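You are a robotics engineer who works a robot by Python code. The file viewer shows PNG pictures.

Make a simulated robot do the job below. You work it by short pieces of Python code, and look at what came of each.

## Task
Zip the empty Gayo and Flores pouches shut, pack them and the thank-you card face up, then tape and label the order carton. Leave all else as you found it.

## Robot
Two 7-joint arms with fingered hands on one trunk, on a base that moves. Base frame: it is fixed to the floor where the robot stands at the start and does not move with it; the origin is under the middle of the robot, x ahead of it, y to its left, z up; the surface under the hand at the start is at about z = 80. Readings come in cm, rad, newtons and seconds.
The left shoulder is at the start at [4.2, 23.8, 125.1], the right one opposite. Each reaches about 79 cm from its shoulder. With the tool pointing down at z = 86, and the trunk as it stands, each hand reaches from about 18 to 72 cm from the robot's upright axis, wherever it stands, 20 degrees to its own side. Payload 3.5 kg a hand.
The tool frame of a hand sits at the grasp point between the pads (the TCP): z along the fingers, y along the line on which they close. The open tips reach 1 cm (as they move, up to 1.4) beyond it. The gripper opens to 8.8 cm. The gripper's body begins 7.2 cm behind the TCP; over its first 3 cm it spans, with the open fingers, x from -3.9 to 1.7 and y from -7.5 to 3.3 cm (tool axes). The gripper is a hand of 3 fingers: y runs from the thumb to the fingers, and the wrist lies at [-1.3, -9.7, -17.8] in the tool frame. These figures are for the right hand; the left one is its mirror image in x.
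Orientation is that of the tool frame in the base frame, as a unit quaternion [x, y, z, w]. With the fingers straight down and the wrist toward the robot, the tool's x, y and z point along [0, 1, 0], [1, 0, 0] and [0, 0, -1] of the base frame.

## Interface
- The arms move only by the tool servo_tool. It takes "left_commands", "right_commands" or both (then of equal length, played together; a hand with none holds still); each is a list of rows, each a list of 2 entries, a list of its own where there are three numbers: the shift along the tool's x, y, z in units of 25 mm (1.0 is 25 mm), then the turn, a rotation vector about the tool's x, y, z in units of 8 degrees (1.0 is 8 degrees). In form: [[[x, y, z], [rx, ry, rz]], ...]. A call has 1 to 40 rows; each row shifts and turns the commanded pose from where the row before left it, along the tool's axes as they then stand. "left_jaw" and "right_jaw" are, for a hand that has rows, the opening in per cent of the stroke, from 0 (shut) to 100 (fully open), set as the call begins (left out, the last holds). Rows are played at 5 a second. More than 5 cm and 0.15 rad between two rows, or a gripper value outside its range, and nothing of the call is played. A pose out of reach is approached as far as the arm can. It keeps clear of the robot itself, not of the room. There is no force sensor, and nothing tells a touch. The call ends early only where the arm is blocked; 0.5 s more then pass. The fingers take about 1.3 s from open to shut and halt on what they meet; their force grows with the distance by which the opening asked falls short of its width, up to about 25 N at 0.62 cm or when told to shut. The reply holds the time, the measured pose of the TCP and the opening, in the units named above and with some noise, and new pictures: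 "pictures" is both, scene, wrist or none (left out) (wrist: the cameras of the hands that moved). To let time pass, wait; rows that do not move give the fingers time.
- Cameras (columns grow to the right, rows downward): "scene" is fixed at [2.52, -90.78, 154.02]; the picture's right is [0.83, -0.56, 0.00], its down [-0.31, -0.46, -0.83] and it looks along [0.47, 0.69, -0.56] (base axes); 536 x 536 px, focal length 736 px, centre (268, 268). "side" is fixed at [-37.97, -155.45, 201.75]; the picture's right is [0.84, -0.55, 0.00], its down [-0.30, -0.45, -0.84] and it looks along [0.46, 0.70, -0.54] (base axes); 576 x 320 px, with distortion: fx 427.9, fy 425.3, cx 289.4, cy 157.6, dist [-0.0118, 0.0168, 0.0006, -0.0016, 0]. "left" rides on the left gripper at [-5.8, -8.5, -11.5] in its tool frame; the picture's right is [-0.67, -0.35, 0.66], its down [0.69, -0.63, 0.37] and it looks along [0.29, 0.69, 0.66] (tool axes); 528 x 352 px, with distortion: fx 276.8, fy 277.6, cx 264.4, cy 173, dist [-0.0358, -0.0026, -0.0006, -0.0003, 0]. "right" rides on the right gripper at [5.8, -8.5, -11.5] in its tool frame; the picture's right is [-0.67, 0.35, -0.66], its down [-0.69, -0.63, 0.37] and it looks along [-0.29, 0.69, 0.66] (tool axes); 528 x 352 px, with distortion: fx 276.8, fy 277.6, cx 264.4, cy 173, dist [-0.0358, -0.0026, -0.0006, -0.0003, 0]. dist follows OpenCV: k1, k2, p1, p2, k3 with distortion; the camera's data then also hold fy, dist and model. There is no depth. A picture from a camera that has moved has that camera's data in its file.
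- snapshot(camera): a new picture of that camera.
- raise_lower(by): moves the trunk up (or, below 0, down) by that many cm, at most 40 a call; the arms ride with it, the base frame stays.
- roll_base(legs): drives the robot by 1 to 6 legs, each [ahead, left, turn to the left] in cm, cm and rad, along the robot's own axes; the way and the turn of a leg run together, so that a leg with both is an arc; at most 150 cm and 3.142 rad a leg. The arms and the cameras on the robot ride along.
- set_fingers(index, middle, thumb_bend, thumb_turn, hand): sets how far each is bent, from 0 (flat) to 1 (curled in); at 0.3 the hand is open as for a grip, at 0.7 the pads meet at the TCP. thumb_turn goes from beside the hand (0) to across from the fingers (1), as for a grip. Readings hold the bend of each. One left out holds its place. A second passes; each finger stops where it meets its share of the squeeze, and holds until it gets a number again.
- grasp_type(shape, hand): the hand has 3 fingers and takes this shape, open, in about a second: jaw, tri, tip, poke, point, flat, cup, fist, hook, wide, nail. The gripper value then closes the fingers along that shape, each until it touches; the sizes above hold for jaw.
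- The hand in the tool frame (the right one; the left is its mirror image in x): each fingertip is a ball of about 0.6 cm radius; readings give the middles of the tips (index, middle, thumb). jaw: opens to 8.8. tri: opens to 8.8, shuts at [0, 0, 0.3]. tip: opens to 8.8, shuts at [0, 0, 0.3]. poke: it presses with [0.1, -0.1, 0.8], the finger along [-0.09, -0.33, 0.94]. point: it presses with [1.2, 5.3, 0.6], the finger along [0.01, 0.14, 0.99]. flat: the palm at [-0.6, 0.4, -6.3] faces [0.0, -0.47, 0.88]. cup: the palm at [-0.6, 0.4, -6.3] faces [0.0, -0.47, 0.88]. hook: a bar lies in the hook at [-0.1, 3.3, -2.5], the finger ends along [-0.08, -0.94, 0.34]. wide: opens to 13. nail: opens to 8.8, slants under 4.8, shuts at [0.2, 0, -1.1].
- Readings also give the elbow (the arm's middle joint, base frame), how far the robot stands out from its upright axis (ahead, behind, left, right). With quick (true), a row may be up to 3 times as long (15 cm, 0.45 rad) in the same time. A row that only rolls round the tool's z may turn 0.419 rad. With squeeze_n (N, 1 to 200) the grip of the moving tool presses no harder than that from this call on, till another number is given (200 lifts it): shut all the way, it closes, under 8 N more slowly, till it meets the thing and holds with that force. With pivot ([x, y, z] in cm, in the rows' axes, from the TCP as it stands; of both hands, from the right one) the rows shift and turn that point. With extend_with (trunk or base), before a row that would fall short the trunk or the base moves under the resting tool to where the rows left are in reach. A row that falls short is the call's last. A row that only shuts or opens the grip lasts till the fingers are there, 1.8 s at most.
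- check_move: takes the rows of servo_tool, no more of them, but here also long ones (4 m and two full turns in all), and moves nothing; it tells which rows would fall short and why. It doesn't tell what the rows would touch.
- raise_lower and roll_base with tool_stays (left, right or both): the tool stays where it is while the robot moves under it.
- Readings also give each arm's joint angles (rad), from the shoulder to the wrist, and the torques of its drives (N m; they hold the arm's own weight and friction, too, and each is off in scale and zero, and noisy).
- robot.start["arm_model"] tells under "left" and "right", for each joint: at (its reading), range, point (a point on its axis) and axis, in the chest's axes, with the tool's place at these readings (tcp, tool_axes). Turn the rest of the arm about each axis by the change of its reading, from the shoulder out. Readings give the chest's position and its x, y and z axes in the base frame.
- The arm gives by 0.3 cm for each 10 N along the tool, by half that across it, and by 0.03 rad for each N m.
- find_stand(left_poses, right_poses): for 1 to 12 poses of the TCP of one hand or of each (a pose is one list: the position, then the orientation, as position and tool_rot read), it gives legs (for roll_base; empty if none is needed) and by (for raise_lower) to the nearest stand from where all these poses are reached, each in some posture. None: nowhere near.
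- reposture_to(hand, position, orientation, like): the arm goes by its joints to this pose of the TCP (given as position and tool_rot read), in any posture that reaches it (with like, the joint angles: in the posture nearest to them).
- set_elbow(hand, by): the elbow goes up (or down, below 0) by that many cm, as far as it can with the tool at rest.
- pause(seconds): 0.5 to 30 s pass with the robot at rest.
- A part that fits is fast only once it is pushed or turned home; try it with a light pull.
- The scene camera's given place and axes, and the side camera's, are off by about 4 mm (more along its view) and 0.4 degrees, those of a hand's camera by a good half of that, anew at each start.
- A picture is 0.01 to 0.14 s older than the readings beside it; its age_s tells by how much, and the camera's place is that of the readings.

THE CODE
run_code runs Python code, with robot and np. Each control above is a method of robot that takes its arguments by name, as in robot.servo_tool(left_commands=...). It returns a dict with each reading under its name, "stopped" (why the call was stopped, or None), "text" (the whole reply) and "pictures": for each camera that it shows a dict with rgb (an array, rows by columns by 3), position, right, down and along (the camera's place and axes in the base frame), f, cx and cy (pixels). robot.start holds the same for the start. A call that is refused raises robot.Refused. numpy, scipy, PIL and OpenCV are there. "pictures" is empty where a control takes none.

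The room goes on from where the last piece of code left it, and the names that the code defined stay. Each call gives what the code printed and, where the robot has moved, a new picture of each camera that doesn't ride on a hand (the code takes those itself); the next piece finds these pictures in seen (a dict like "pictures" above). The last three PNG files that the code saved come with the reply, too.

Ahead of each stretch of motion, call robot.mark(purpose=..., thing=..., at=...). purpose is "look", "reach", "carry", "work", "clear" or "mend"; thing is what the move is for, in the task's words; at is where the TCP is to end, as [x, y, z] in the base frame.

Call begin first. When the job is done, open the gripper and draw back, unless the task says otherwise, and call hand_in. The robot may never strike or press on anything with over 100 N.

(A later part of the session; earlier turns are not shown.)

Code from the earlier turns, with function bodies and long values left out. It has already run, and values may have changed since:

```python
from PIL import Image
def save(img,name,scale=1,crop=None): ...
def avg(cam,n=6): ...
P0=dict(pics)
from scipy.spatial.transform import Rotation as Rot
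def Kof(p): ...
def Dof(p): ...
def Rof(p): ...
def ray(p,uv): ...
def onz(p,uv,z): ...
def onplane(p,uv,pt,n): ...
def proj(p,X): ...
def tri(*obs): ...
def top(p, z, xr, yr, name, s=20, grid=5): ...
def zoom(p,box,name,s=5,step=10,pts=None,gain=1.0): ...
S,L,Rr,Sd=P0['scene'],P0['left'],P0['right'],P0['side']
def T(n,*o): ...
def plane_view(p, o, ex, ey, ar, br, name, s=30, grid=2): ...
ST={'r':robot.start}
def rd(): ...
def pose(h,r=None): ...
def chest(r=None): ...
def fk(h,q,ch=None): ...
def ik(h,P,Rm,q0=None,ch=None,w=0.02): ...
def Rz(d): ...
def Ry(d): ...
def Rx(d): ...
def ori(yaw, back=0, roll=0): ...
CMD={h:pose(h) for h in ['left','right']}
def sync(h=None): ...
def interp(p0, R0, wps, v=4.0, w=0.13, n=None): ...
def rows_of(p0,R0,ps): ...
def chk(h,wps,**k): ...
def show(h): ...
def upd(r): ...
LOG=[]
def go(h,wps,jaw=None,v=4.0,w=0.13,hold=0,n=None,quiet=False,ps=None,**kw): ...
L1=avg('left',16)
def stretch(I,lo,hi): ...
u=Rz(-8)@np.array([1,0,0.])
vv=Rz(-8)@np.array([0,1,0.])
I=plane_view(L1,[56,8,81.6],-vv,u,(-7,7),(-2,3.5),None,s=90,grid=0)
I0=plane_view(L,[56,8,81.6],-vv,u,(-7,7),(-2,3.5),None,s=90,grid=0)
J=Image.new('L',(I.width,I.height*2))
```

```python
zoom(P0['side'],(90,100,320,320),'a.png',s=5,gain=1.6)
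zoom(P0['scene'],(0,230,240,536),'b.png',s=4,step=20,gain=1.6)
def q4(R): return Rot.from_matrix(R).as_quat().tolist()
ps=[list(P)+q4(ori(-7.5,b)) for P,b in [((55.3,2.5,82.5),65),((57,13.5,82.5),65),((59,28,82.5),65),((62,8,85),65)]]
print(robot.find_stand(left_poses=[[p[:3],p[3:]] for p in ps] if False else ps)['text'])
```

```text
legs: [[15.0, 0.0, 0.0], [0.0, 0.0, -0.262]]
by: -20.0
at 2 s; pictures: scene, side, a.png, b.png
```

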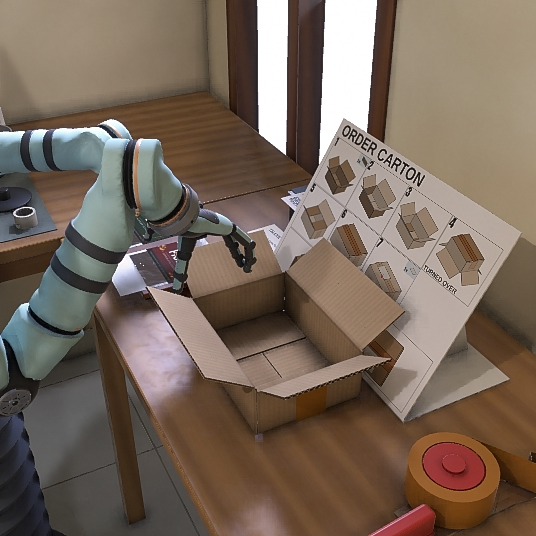

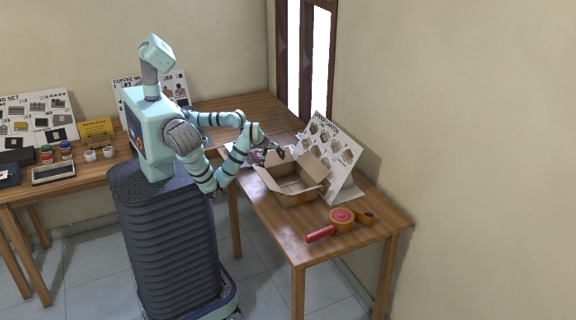

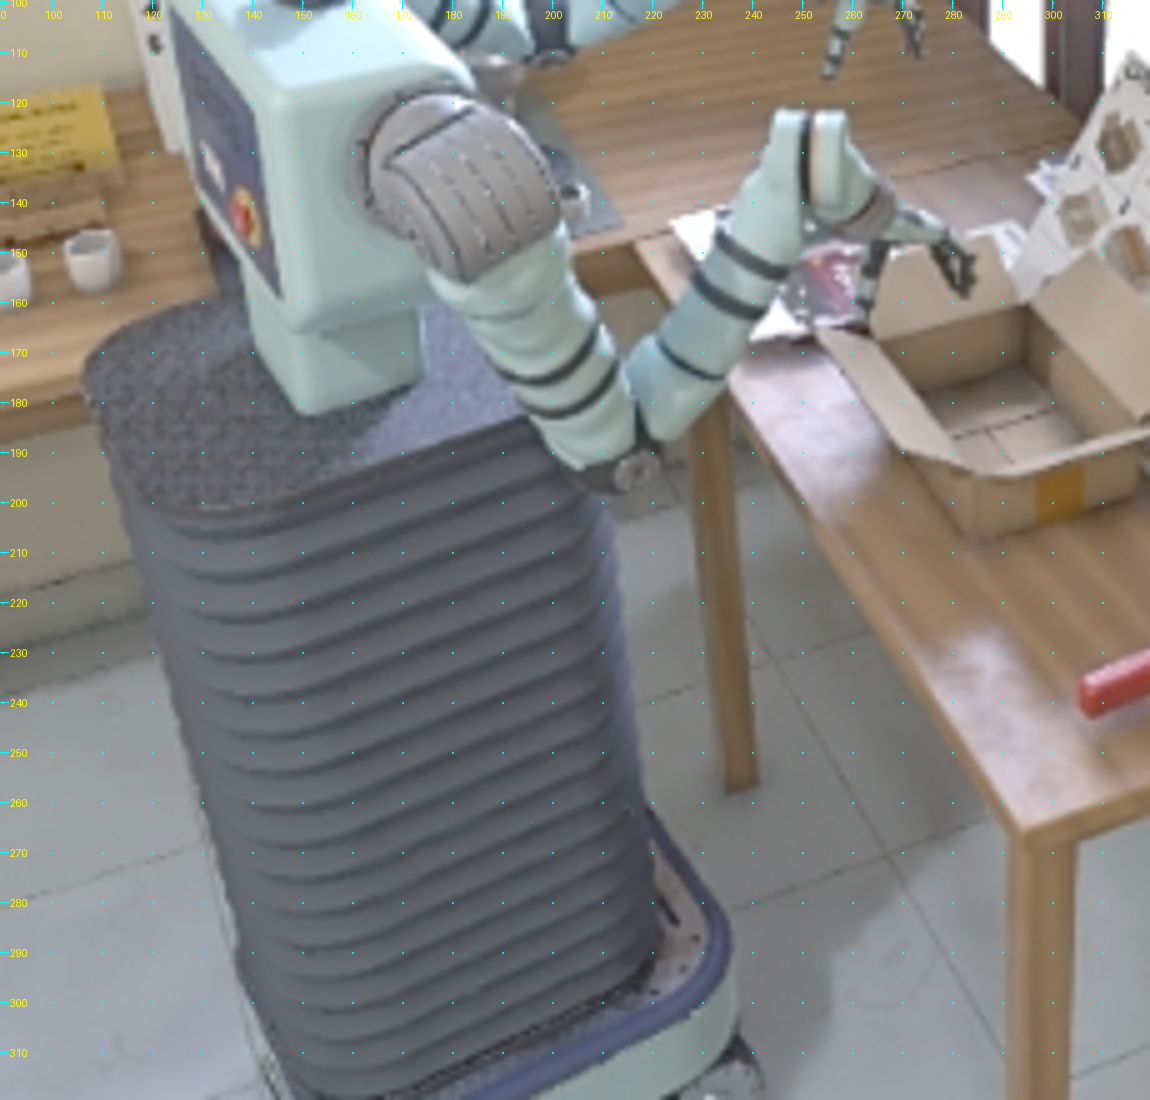

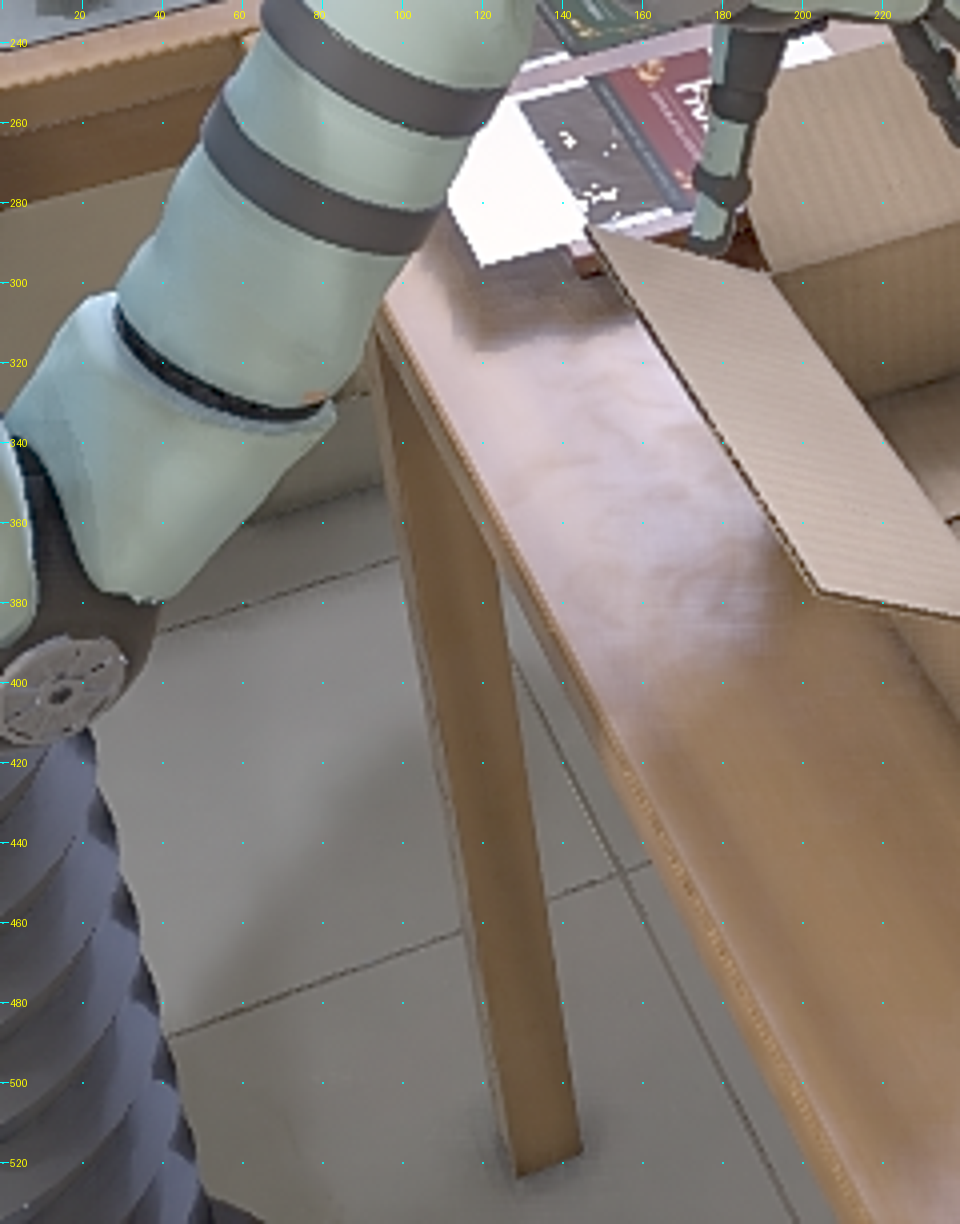

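```python
for y in (-16,-12,-8):
    print('y',y,[onplane(S,uv,[0,y,0],[0,1,0]) for uv in [(23,413),(38,475),(52,528)]],[onplane(Sd,uv,[0,y,0],[0,1,0]) for uv in [(211,200),(218,260),(222,285),(236,290)]])
for y in (-16,-14): print([onplane(Sd,uv,[0,y,0],[0,1,0]) for uv in [(135,202),(195,183),(160,319),(218,294)]])
print('table edge',onz(S,(97,305),80),onz(S,(215,530),80),onz(Sd,(294,266),80),onz(Sd,(217,148),80),'leg',onz(S,(129,523),0),onz(Sd,(235,258),0))
print('left table edge',onz(Sd,(91,180),80),onz(Sd,(204,149),80),onz(S,(0,246),80))
print('pouch bottom',onz(S,(120,296),82.0),'rack near',onz(S,(142,290),81.8))
cp0,cR0=chest()
def ch_at(dx,dy,dyaw,dz):
    return np.array([dx,dy,dz])+Rz(dyaw)@cp0,Rz(dyaw)@cR0
def margin(h,P,R,ch,q0=None):
    q,e=ik(h,np.array(P,float),R,q0=q0,ch=ch); pts=fk(h,q,ch)[2]
    return q,round(e,1),pts[3]
for dx,dy,dyaw,dz in [(8,0,0,-12),(10,0,-7.5,-12),(12,0,-7.5,-12),(12,-3,-7.5,-16)]:
    print(dx,dy,dyaw,dz)
    for P,b in [((55.3,2.5,82.5),65),((59,28,82.5),65),((62,8,85),65)]:
        print('  ',P,*margin('left',P,ori(-7.5,b),ch_at(dx,dy,dyaw,dz)))
```

```text
y -16 [array([ 15.16, -16.  ,  85.09]), array([ 15.03, -16.  ,  73.22]), array([ 15.07, -16.  ,  61.58])] [array([ 13.27, -16.  ,  86.91]), array([ 12.98, -16.  ,  50.58]), array([ 13.4, -16. ,  32.7]), array([ 20.57, -16.  ,  24.27])]
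y -12 [array([ 15.83, -12.  ,  81.41]), array([ 15.7, -12. ,  68.9]), array([ 15.74, -12.  ,  56.63])] [array([ 14.74, -12.  ,  83.61]), array([ 14.44, -12.  ,  46.25]), array([ 14.88, -12.  ,  27.85]), array([ 22.25, -12.  ,  19.18])]
y -8 [array([16.51, -8.  , 77.72]), array([16.37, -8.  , 64.58]), array([16.42, -8.  , 51.69])] [array([16.21, -8.  , 80.32]), array([15.91, -8.  , 41.91]), array([16.35, -8.  , 23.  ]), array([23.93, -8.  , 14.09])]
[array([-16.91, -16.  ,  99.08]), array([  7.4 , -16.  ,  98.35]), array([-18.74, -16.  ,  29.73]), array([ 10.73, -16.  ,  27.71])]
[array([-16.61, -14.  ,  97.6 ]), array([  8.05, -14.  ,  96.86]), array([-18.46, -14.  ,  27.27]), array([ 11.43, -14.  ,  25.22])]
table edge [34.8   7.17 80.  ] [ 28.32 -42.02  80.  ] [ 25.67 -61.65  80.  ] [38.24 32.62 80.  ] leg [39.69 24.45  0.  ] [39.83 26.29  0.  ]
left table edge [-25.83  38.82  80.  ] [31.89 35.53 80.  ] [27.23 34.86 80.  ]
pouch bottom [38.09  4.69 82.  ] rack near [41.98  4.44 81.8 ]
8 0 0 -12
   (55.3, 2.5, 82.5) [ 1.47 -0.01 -1.47  0.2   2.57 -2.15  1.09] 1.3 [ 39.87  12.91 106.52]
   (59, 28, 82.5) [ 1.35  0.4  -1.44  0.2   2.45 -2.19  0.67] 1.2 [ 41.76  25.63 106.4 ]
   (62, 8, 85) [ 1.5   0.12 -1.45  0.2   2.51 -2.11  0.96] 4.2 [ 41.37  16.16 108.54]
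10 0 -7.5 -12
   (55.3, 2.5, 82.5) [ 1.2   0.32 -0.97  0.83  2.31 -2.39  1.59] 0.0 [ 45.5   20.44 102.44]
   (59, 28, 82.5) [ 1.05  0.77 -0.9   0.85  2.31 -2.47  1.18] 0.0 [ 43.59  34.48 103.6 ]
   (62, 8, 85) [ 1.44  0.23 -1.38  0.2   2.56 -2.28  1.06] 0.6 [ 46.14  15.14 107.58]
12 0 -7.5 -12
   (55.3, 2.5, 82.5) [ 1.19  0.41 -1.08  1.    2.37 -2.29  1.63] 0.0 [ 47.72  22.76 102.73]
   (59, 28, 82.5) [ 1.03  0.87 -1.    1.03  2.37 -2.38  1.21] 0.0 [ 44.52  37.14 104.33]
   (62, 8, 85) [ 1.25  0.31 -0.74  0.56  2.22 -2.59  1.47] 0.0 [ 48.11  19.57 104.4 ]
12 -3 -7.5 -16
   (55.3, 2.5, 82.5) [ 1.28  0.57 -1.2   1.17  2.53 -2.25  1.65] 0.0 [ 48.65  23.64 102.52]
   (59, 28, 82.5) [ 1.1   1.   -1.09  1.08  2.5  -2.4   1.2 ] 0.0 [ 44.14  36.37 103.72]
   (62, 8, 85) [ 1.33  0.53 -1.1   0.77  2.58 -2.5   1.5 ] 0.0 [ 49.15  21.71 103.95]
at 2 s; pictures: none, as the robot has not moved
```

```python
GTR=T('guide TR',(S,(521.3,232.7)),(Rr,(464.3,139.3)))
GBL=np.array([64.48,0.57,80]);GBR=onz(S,(403,422.5),79.4)
gn=np.cross(GBR+[0,0,.6]-GBL,GTR+[0,0,.6]-GBL);gn/=np.linalg.norm(gn);print(GBR,gn,np.degrees(np.arcsin(gn[2])))
print('guide TL',onplane(S,(344,118.5),GBL,gn))
for n,uv in [('gayo white R',(359,299)),('gayo white L',(286.3,338)),('gayo notch R',(354.3,292)),('gayo notch L',(285,330))]: print(n,onz(L,uv,82.6))
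ch=ch_at(12,0,-7.5,-12)
q=np.array([1.19,0.41,-1.08,1.,2.37,-2.29,1.63])
for P,yaw,b in [((56,8,82.6),-7.5,65),((56,8,100),-7.5,65),((55,0,103),37,60),((52,-16,102),82.5,55),((52,-16,89),82.5,55)]:
    q,e,el=margin('left',P,ori(yaw,b),ch,q);print(P,q,e,el)
for P in [(42,-48,100),(45,-50,98),(40,-45,105)]:
    print(P,*margin('right',P,ori(-20),ch))
```

```text
guide TR [ 74.11 -42.95 105.94] [0.18 0.18]
[ 59.01 -41.34  79.4 ] [-0.86  0.11  0.5 ] 29.759688996520495
guide TL [ 79.09  -1.55 105.81]
gayo white R [56.9  16.39 82.6 ]
gayo white L [58.25 28.45 82.6 ]
gayo notch R [57.87 16.43 82.6 ]
gayo notch L [59.21 28.16 82.6 ]
(56, 8, 82.6) [ 1.14  0.55 -1.07  1.1   2.4  -2.32  1.6 ] 0.0 [ 47.42  27.25 102.83]
(56, 8, 100) [ 1.56  0.8  -1.31  1.34  2.84 -2.3   1.74] 1.4 [ 48.74  30.25 116.56]
(55, 0, 103) [ 1.64  0.89 -1.32  1.54  2.71 -1.81  2.33] 0.0 [ 47.84  31.96 119.52]
(52, -16, 102) [ 2.2   0.54 -1.89  1.65  2.61 -0.95  2.98] 0.0 [ 44.47  18.45 131.4 ]
(52, -16, 89) [ 2.02  0.38 -2.04  1.63  2.37 -0.64  2.96] 0.0 [ 46.98  15.12 124.91]
(42, -48, 100) [ 1.34 -0.04  1.41  2.3   0.49 -2.84 -0.08] 0.0 [ 41.99 -22.5  104.07]
(45, -50, 98) [ 0.3   0.76  0.54  2.13  1.73 -2.52  1.24] 0.0 [ 18.22 -46.44  92.86]
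(40, -45, 105) [ 1.57 -0.05  1.39  2.39  0.2  -2.84 -0.24] 0.0 [ 43.28 -20.13 110.8 ]
at 2 s; pictures: none, as the robot has not moved
```

```python
def go2(lw,rw,ljaw=None,rjaw=None,v=4.0,w=0.13,hold=0,lps=None,rps=None,**kw):
    lp=lps if lps is not None else interp(*CMD['left'],lw,v=v,w=w); rp=rps if rps is not None else interp(*CMD['right'],rw,v=v,w=w)
    n=max(len(lp),len(rp))+hold; lp=lp+[lp[-1]]*(n-len(lp)); rp=rp+[rp[-1]]*(n-len(rp))
    first=True
    while lp:
        a={'left_commands':rows_of(*CMD['left'],lp[:40]),'right_commands':rows_of(*CMD['right'],rp[:40])}
        if first and ljaw is not None: a['left_jaw']=ljaw
        if first and rjaw is not None: a['right_jaw']=rjaw
        a.update(kw); first=False
        r=upd(robot.servo_tool(**a)); CMD['left']=lp[:40][-1]; CMD['right']=rp[:40][-1]; lp,rp=lp[40:],rp[40:]
        if r['stopped']:
            print('STOPPED',r['stopped']); show('left');show('right'); print(r['text']); sync(); return r
    show('left');show('right'); return r
robot.mark(purpose='reach',thing='Gayo pouch zip',at=[63,27,92])
lw=[((50,20,96),ori(-5,15)),((45,39,104),ori(0,50))]
rw=[((40,-30,108),ori(-5)),((38.7,-41.3,110),ori(-12.5))]
chk('left',lw);chk('right',rw)
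```

```text
every row is in reach
left fingertips at the last pose, as now bent (base frame): [[47.9, 38.6, 100.3], [47.9, 40.0, 100.1], [41.6, 39.1, 107.9]]
every row is in reach
right fingertips at the last pose, as now bent (base frame): [[43.5, -42.0, 110.0], [43.3, -43.4, 109.9], [33.8, -40.3, 110.0]]
at 2 s; pictures: scene, side
```

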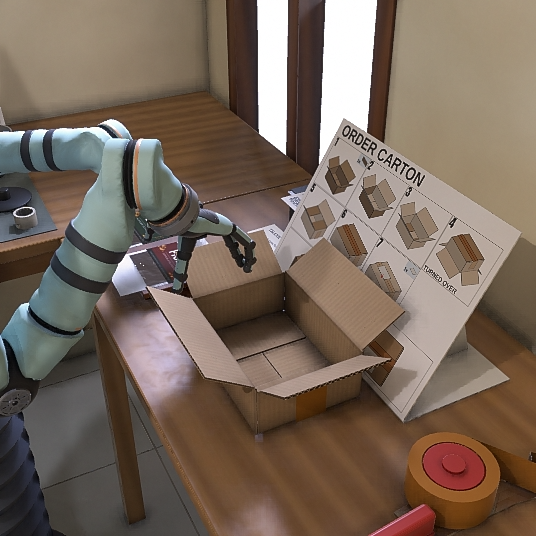

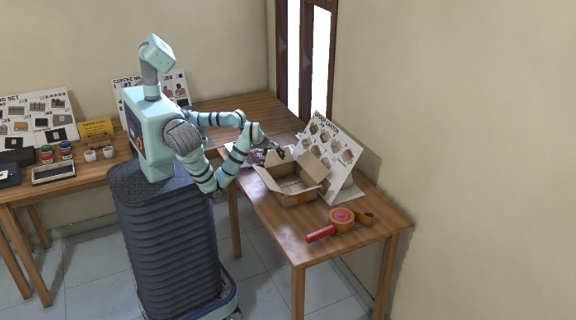

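```python
go2(lw,rw,ljaw=20)
S1=avg('scene'); R1=avg('right'); Sd1=avg('side')
save(R1['rgb'],'a.png',2.5)
zoom(S1,(60,170,330,320),'b.png',s=5)
```

```text
left t 6.7 pos [ 44.81  39.11 104.13] err [-0.19  0.11  0.13] rot err deg [-0.07 -0.06  0.03] w 1.85 bend [0.62, 0.62, 0.61, 1.0] tips [[-0.48, 1.42, 0.36], [0.92, 1.48, 0.4], [0.06, -1.55, 0.19]] 
  q [0.991, 1.091, -0.698, 1.272, 2.37, -2.482, 1.285] tq [11.96, 8.84, 4.86, 1.33, 0.06, 0.11, -0.03] elbow [24.18, 46.16, 120.0] stopped None
right t 6.7 pos [ 38.86 -41.39 110.3 ] err [ 0.16 -0.09  0.3 ] rot err deg [ 0.07 -0.09 -0.25] w 8.75 bend [0.3, 0.3, 0.3, 0.97] tips [[0.46, 4.93, 0.22], [-0.86, 5.0, 0.34], [-0.01, -4.93, 0.11]] 
  q [0.112, 1.143, 0.351, 2.234, 1.672, -2.032, 1.34] tq [5.06, 6.48, 6.09, 1.23, -0.24, 0.06, 0.05] elbow [6.86, -51.38, 112.76] stopped None
at 7 s; pictures: scene, side, a.png, b.png
```

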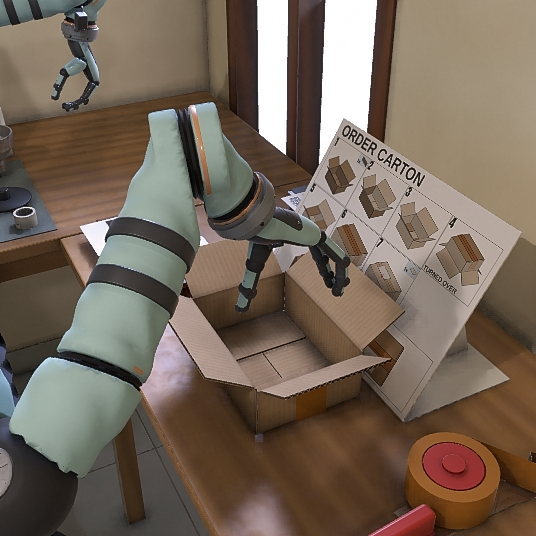

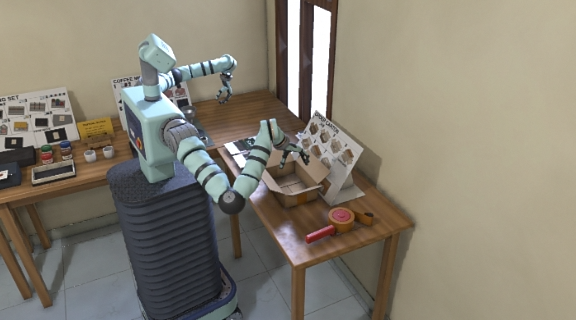

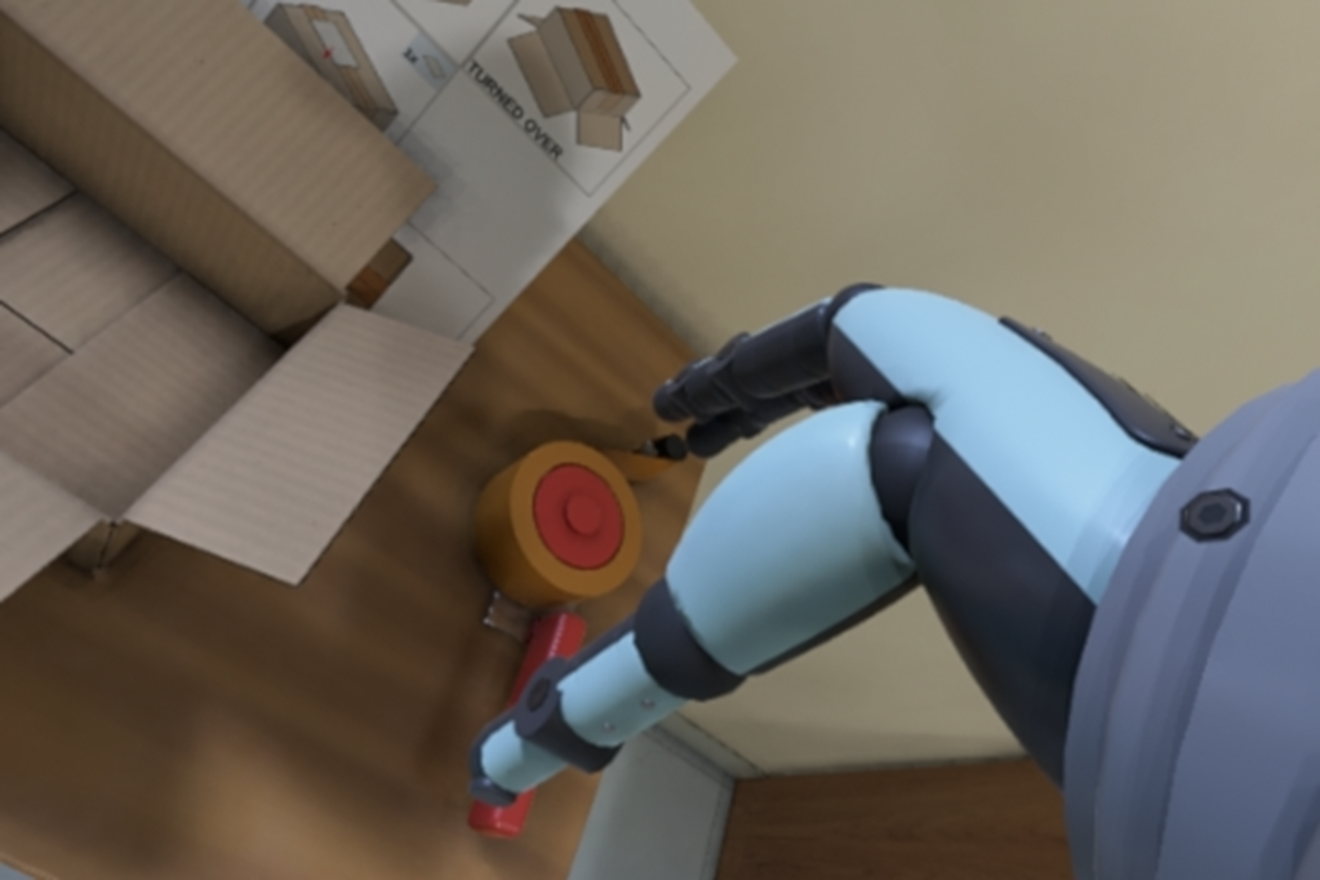

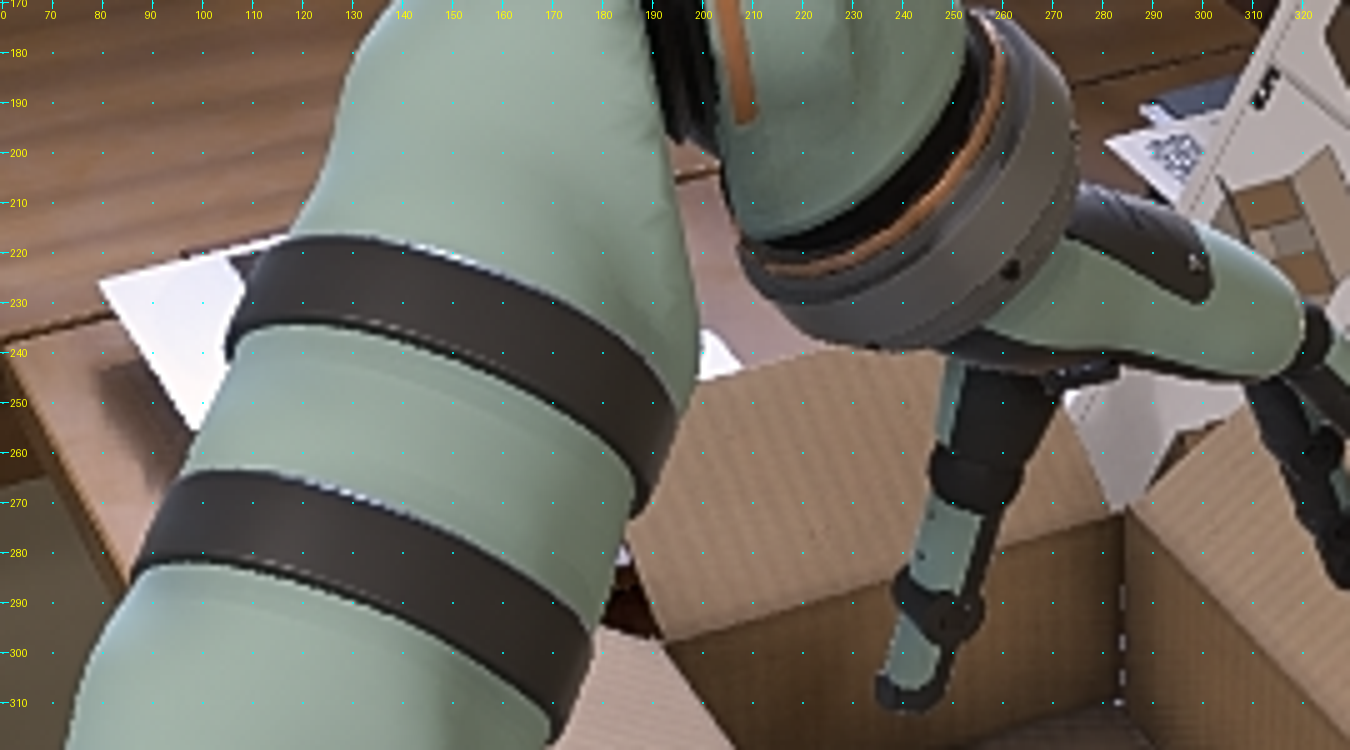

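```python
p,R=pose('left')
plane_view(S1,p,R[:,1],-R[:,2],(-12,8),(-3,16),'a.png',s=45,grid=1)
L2=avg('left'); save(L2['rgb'],'b.png',2.5)
r=upd(robot.roll_base(legs=[[12.6,-5.3,-0.131]])); sync(); print(r['text'])
```

```text
time_s: 8.6
left_position: [61.74, 26.74, 104.22]
left_tool_rot: [0.682, 0.597, -0.279, -0.318]
left_width: 1.85
left_shape: jaw
left_bend: [0.62, 0.62, 0.61, 1.0]
left_fingertips: [[-0.48, 1.42, 0.36], [0.92, 1.48, 0.4], [0.06, -1.55, 0.19]]
left_joint angles: [0.99, 1.094, -0.698, 1.279, 2.372, -2.482, 1.286]
left_joint torques: [11.64, 8.84, 5.05, 1.57, 0.05, 0.13, 0.06]
left_elbow: [41.9, 36.82, 119.97]
right_position: [45.13, -52.31, 110.11]
right_tool_rot: [0.819, 0.573, 0.002, 0.0]
right_width: 8.75
right_shape: jaw
right_bend: [0.3, 0.3, 0.3, 0.97]
right_fingertips: [[0.46, 4.93, 0.22], [-0.86, 5.0, 0.34], [-0.01, -4.93, 0.11]]
right_joint angles: [0.106, 1.143, 0.356, 2.236, 1.672, -2.032, 1.34]
right_joint torques: [4.49, 5.93, 6.48, 1.98, -0.12, 0.06, 0.07]
right_elbow: [12.43, -58.42, 112.77]
trunk travel left (down, up): [-31.9, 13.5]
robot x, y, heading: [11.77, -6.11, -0.136]
stands out: [57.9, 26.0, 53.1, 59.4]
chest position: [11.08, -6.0, 124.32]
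chest axes: [[0.9902, -0.1295, -0.0532], [0.1297, 0.9916, 0.0007], [0.0526, -0.0076, 0.9986]]
at 9 s; pictures: scene, side, a.png, b.png
```

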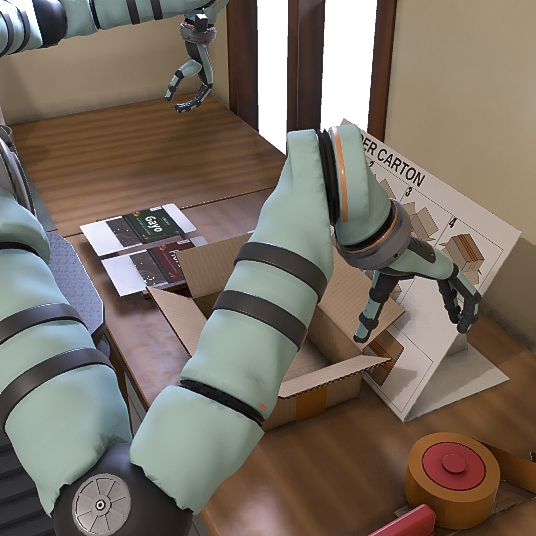

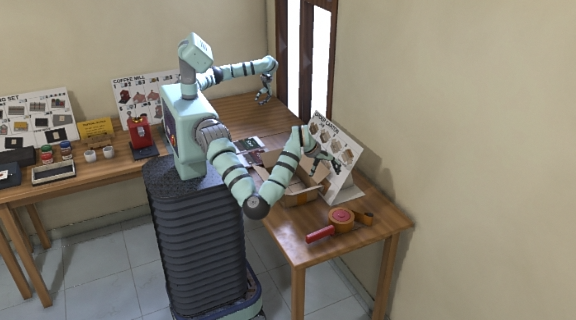

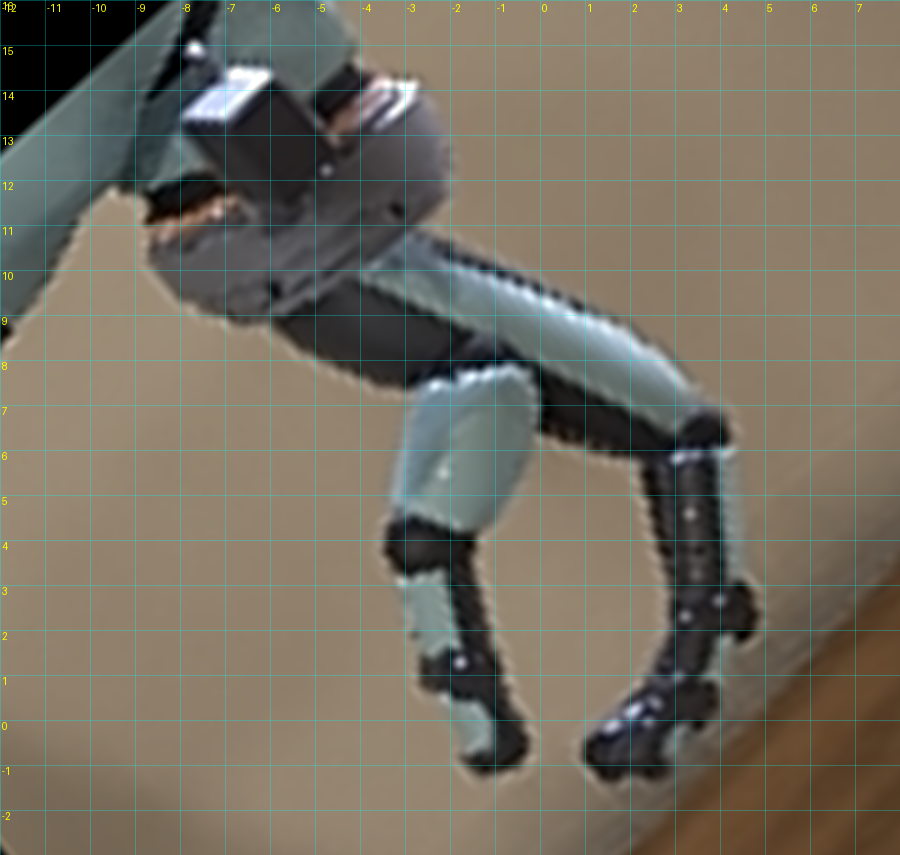

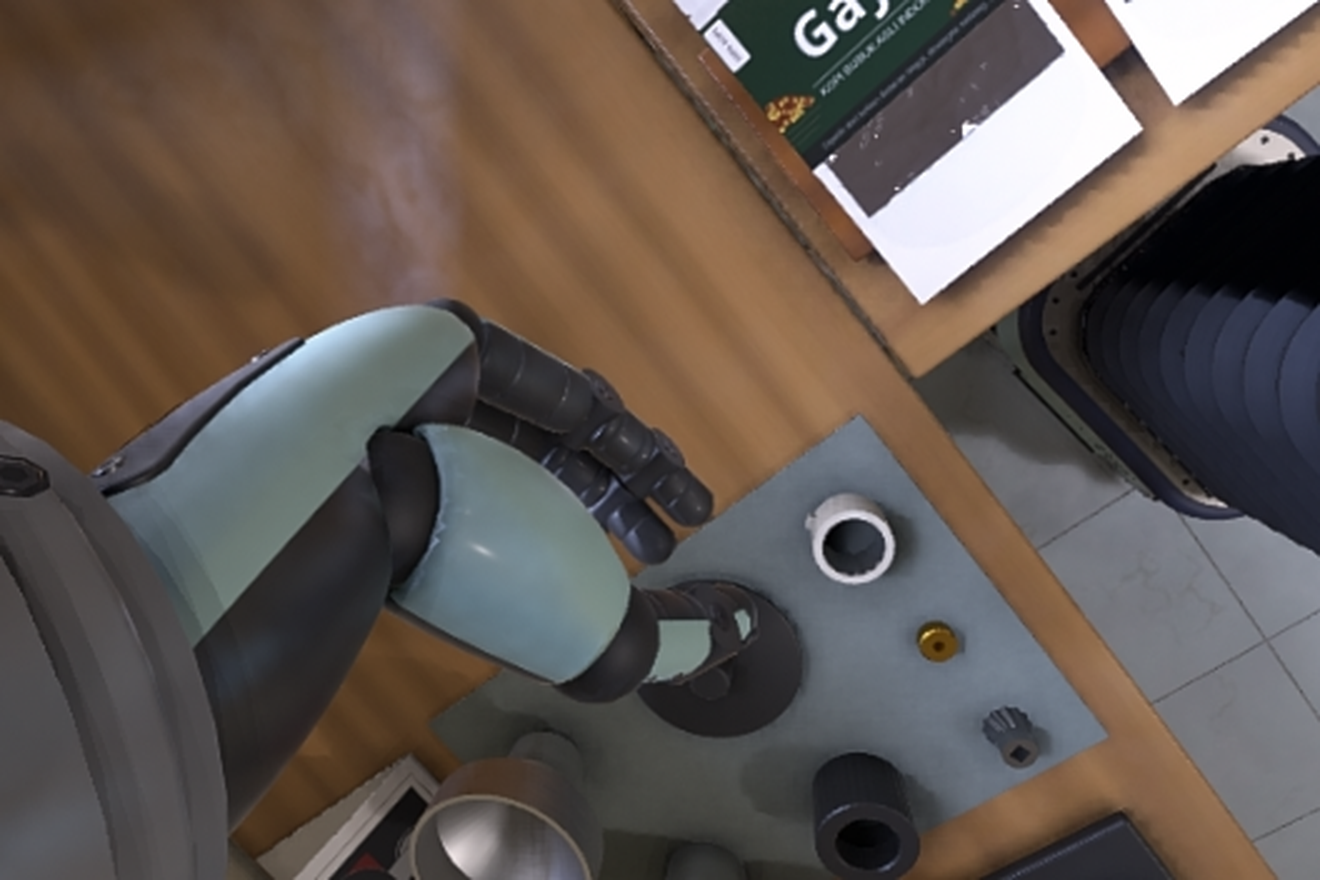

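```python
S2=avg('scene'); L3=avg('left'); R2=avg('right')
r=upd(robot.raise_lower(by=-12)); sync(); print(r['text'])
L4=avg('left',10); R3=avg('right',10)
save(L4['rgb'],'a.png',2.5); save(R3['rgb'],'b.png',2.5)
zoom(S2,(70,190,230,310),'c.png',s=8)
```

```text
time_s: 10.7
left_position: [61.55, 26.93, 92.35]
left_tool_rot: [0.682, 0.597, -0.279, -0.318]
left_width: 1.85
left_shape: jaw
left_bend: [0.62, 0.62, 0.61, 1.0]
left_fingertips: [[-0.48, 1.42, 0.36], [0.92, 1.48, 0.4], [0.06, -1.55, 0.19]]
left_joint angles: [1.271, 1.382, -1.121, 1.499, 2.417, -2.07, 1.105]
left_joint torques: [10.33, 7.57, 5.08, -0.29, -0.02, 0.03, -0.02]
left_elbow: [42.81, 39.34, 114.28]
right_position: [44.94, -52.14, 98.35]
right_tool_rot: [0.82, 0.573, -0.001, 0.001]
right_width: 8.75
right_shape: jaw
right_bend: [0.3, 0.3, 0.3, 0.97]
right_fingertips: [[0.46, 4.93, 0.22], [-0.86, 5.0, 0.34], [-0.01, -4.93, 0.11]]
right_joint angles: [-0.347, 1.473, 0.691, 2.32, 1.641, -1.557, 1.309]
right_joint torques: [2.88, 5.54, 6.71, 0.0, -0.36, 0.13, 0.08]
right_elbow: [9.11, -60.32, 111.14]
trunk travel left (down, up): [-19.9, 25.5]
robot x, y, heading: [11.74, -6.09, -0.135]
stands out: [58.1, 26.0, 55.4, 60.7]
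chest position: [14.43, -6.31, 112.39]
chest axes: [[0.977, -0.1277, -0.1706], [0.1296, 0.9916, 0.0002], [0.1692, -0.0223, 0.9853]]
at 11 s; pictures: scene, side, a.png, b.png, c.png
```

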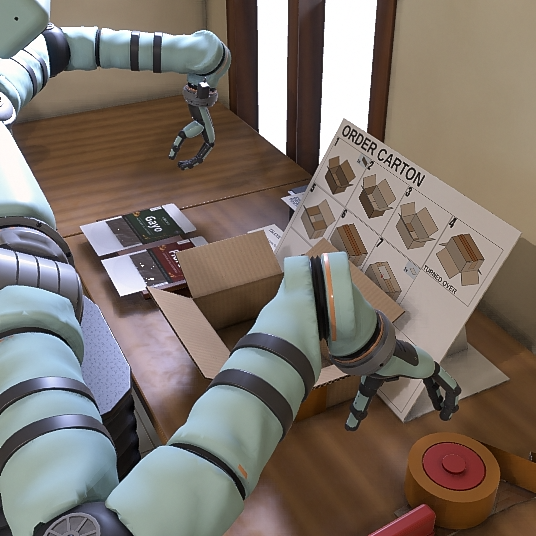

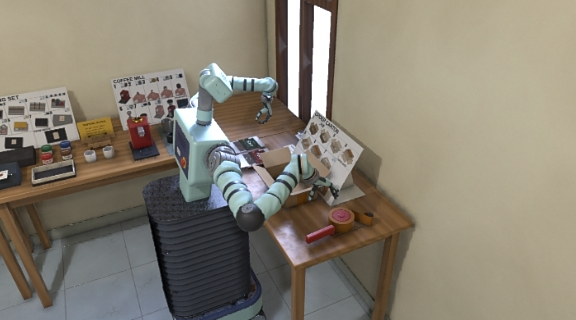

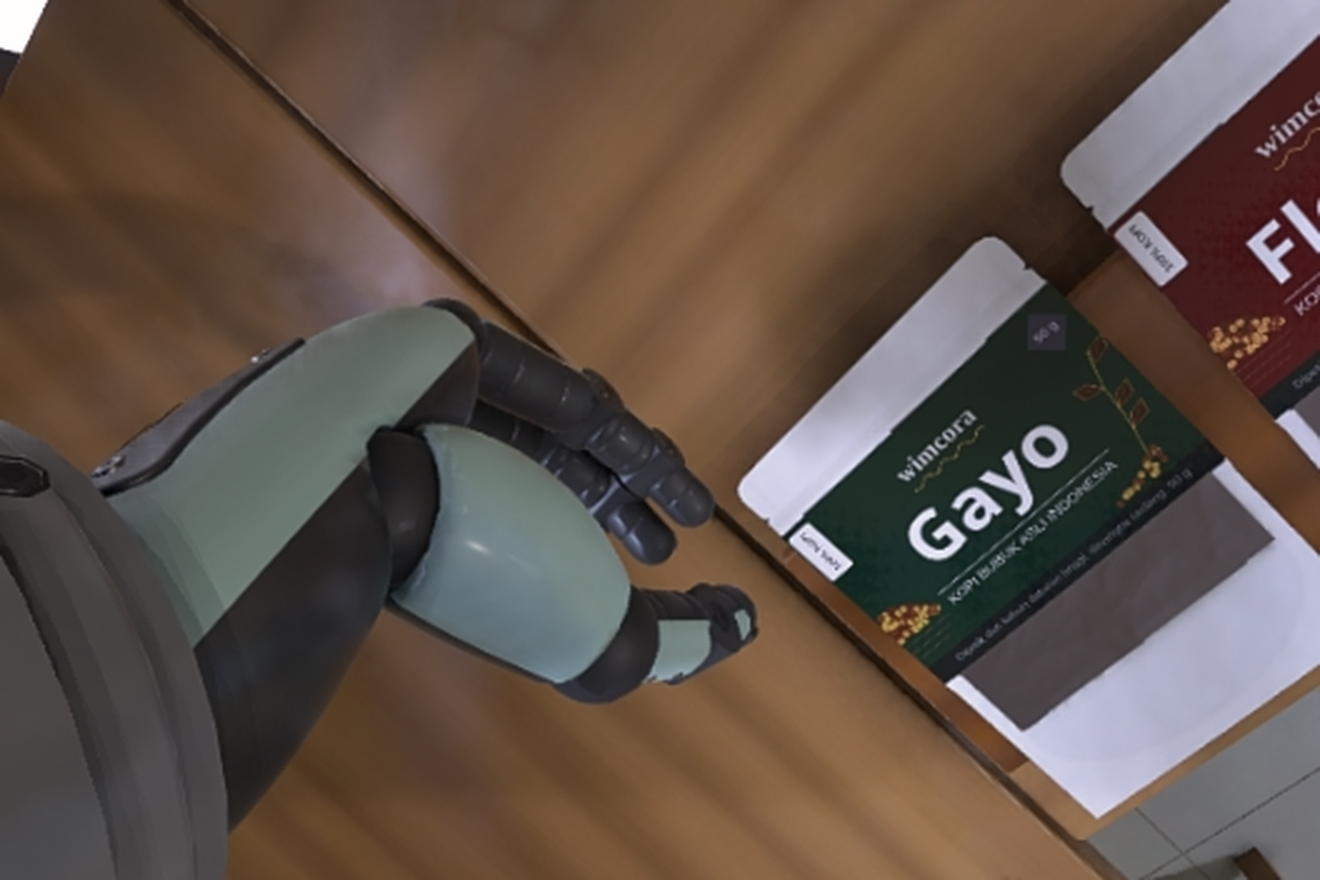

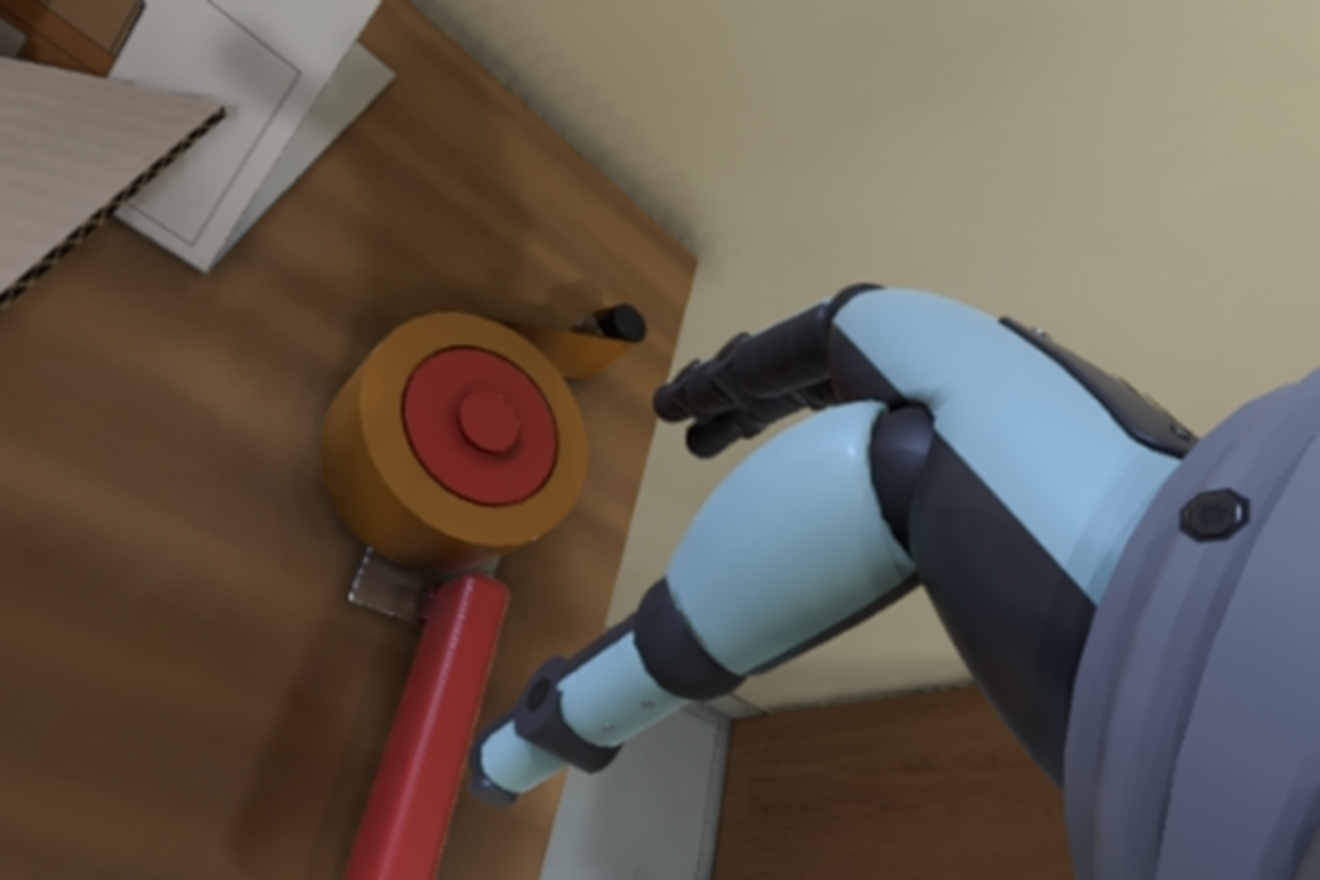

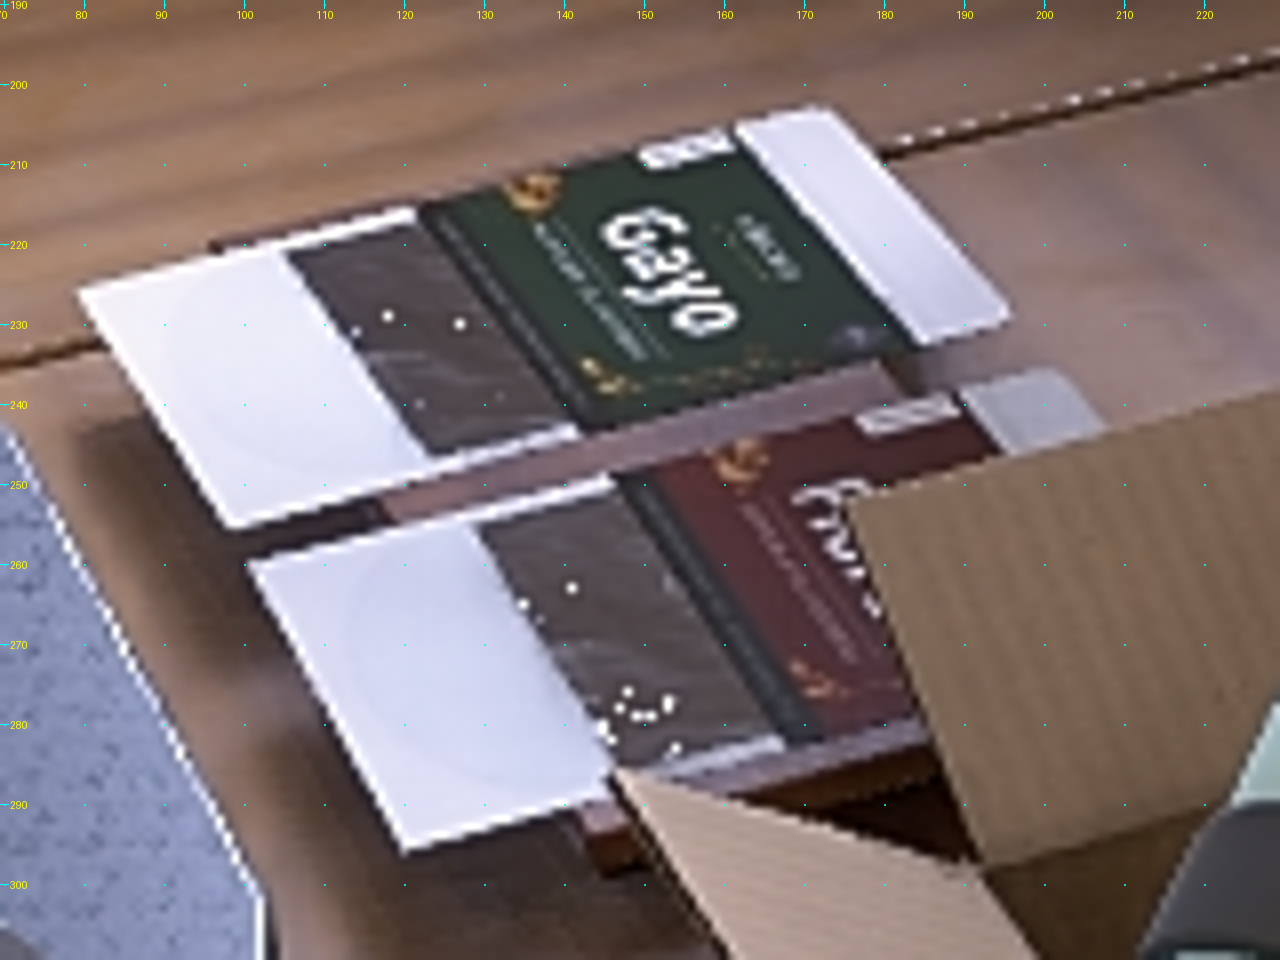

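```python
L4=avg('left',16); S3=avg('scene')
I=plane_view(L4,[58.3,22.3,82.6],-vv,u,(-7,7),(-2,3.5),None,s=90,grid=0)
I0=plane_view(L4,[56,8,82.6],-vv,u,(-7,7),(-2,3.5),None,s=90,grid=0)
J=Image.new('L',(I.width,I.height*2)); J.paste(stretch(I,90,200),(0,0)); J.paste(stretch(I0,80,170),(0,I.height)); J.save('a.png')
zoom(L4,(285,50,480,235),'b.png',s=7,gain=1.2)
top(L4,82.6,(36,64),(0,34),'c.png',s=36,grid=2)
for z in (84,86,88): print(z,onz(S3,(90,297),z),onz(S3,(131,385),z))
```

```text
84 [32.99  4.52 84.  ] [ 29.45 -17.97  84.  ]
86 [32.12  1.8  86.  ] [ 28.68 -20.05  86.  ]
88 [31.25 -0.92 88.  ] [ 27.91 -22.13  88.  ]
at 11 s; pictures: a.png, b.png, c.png
```

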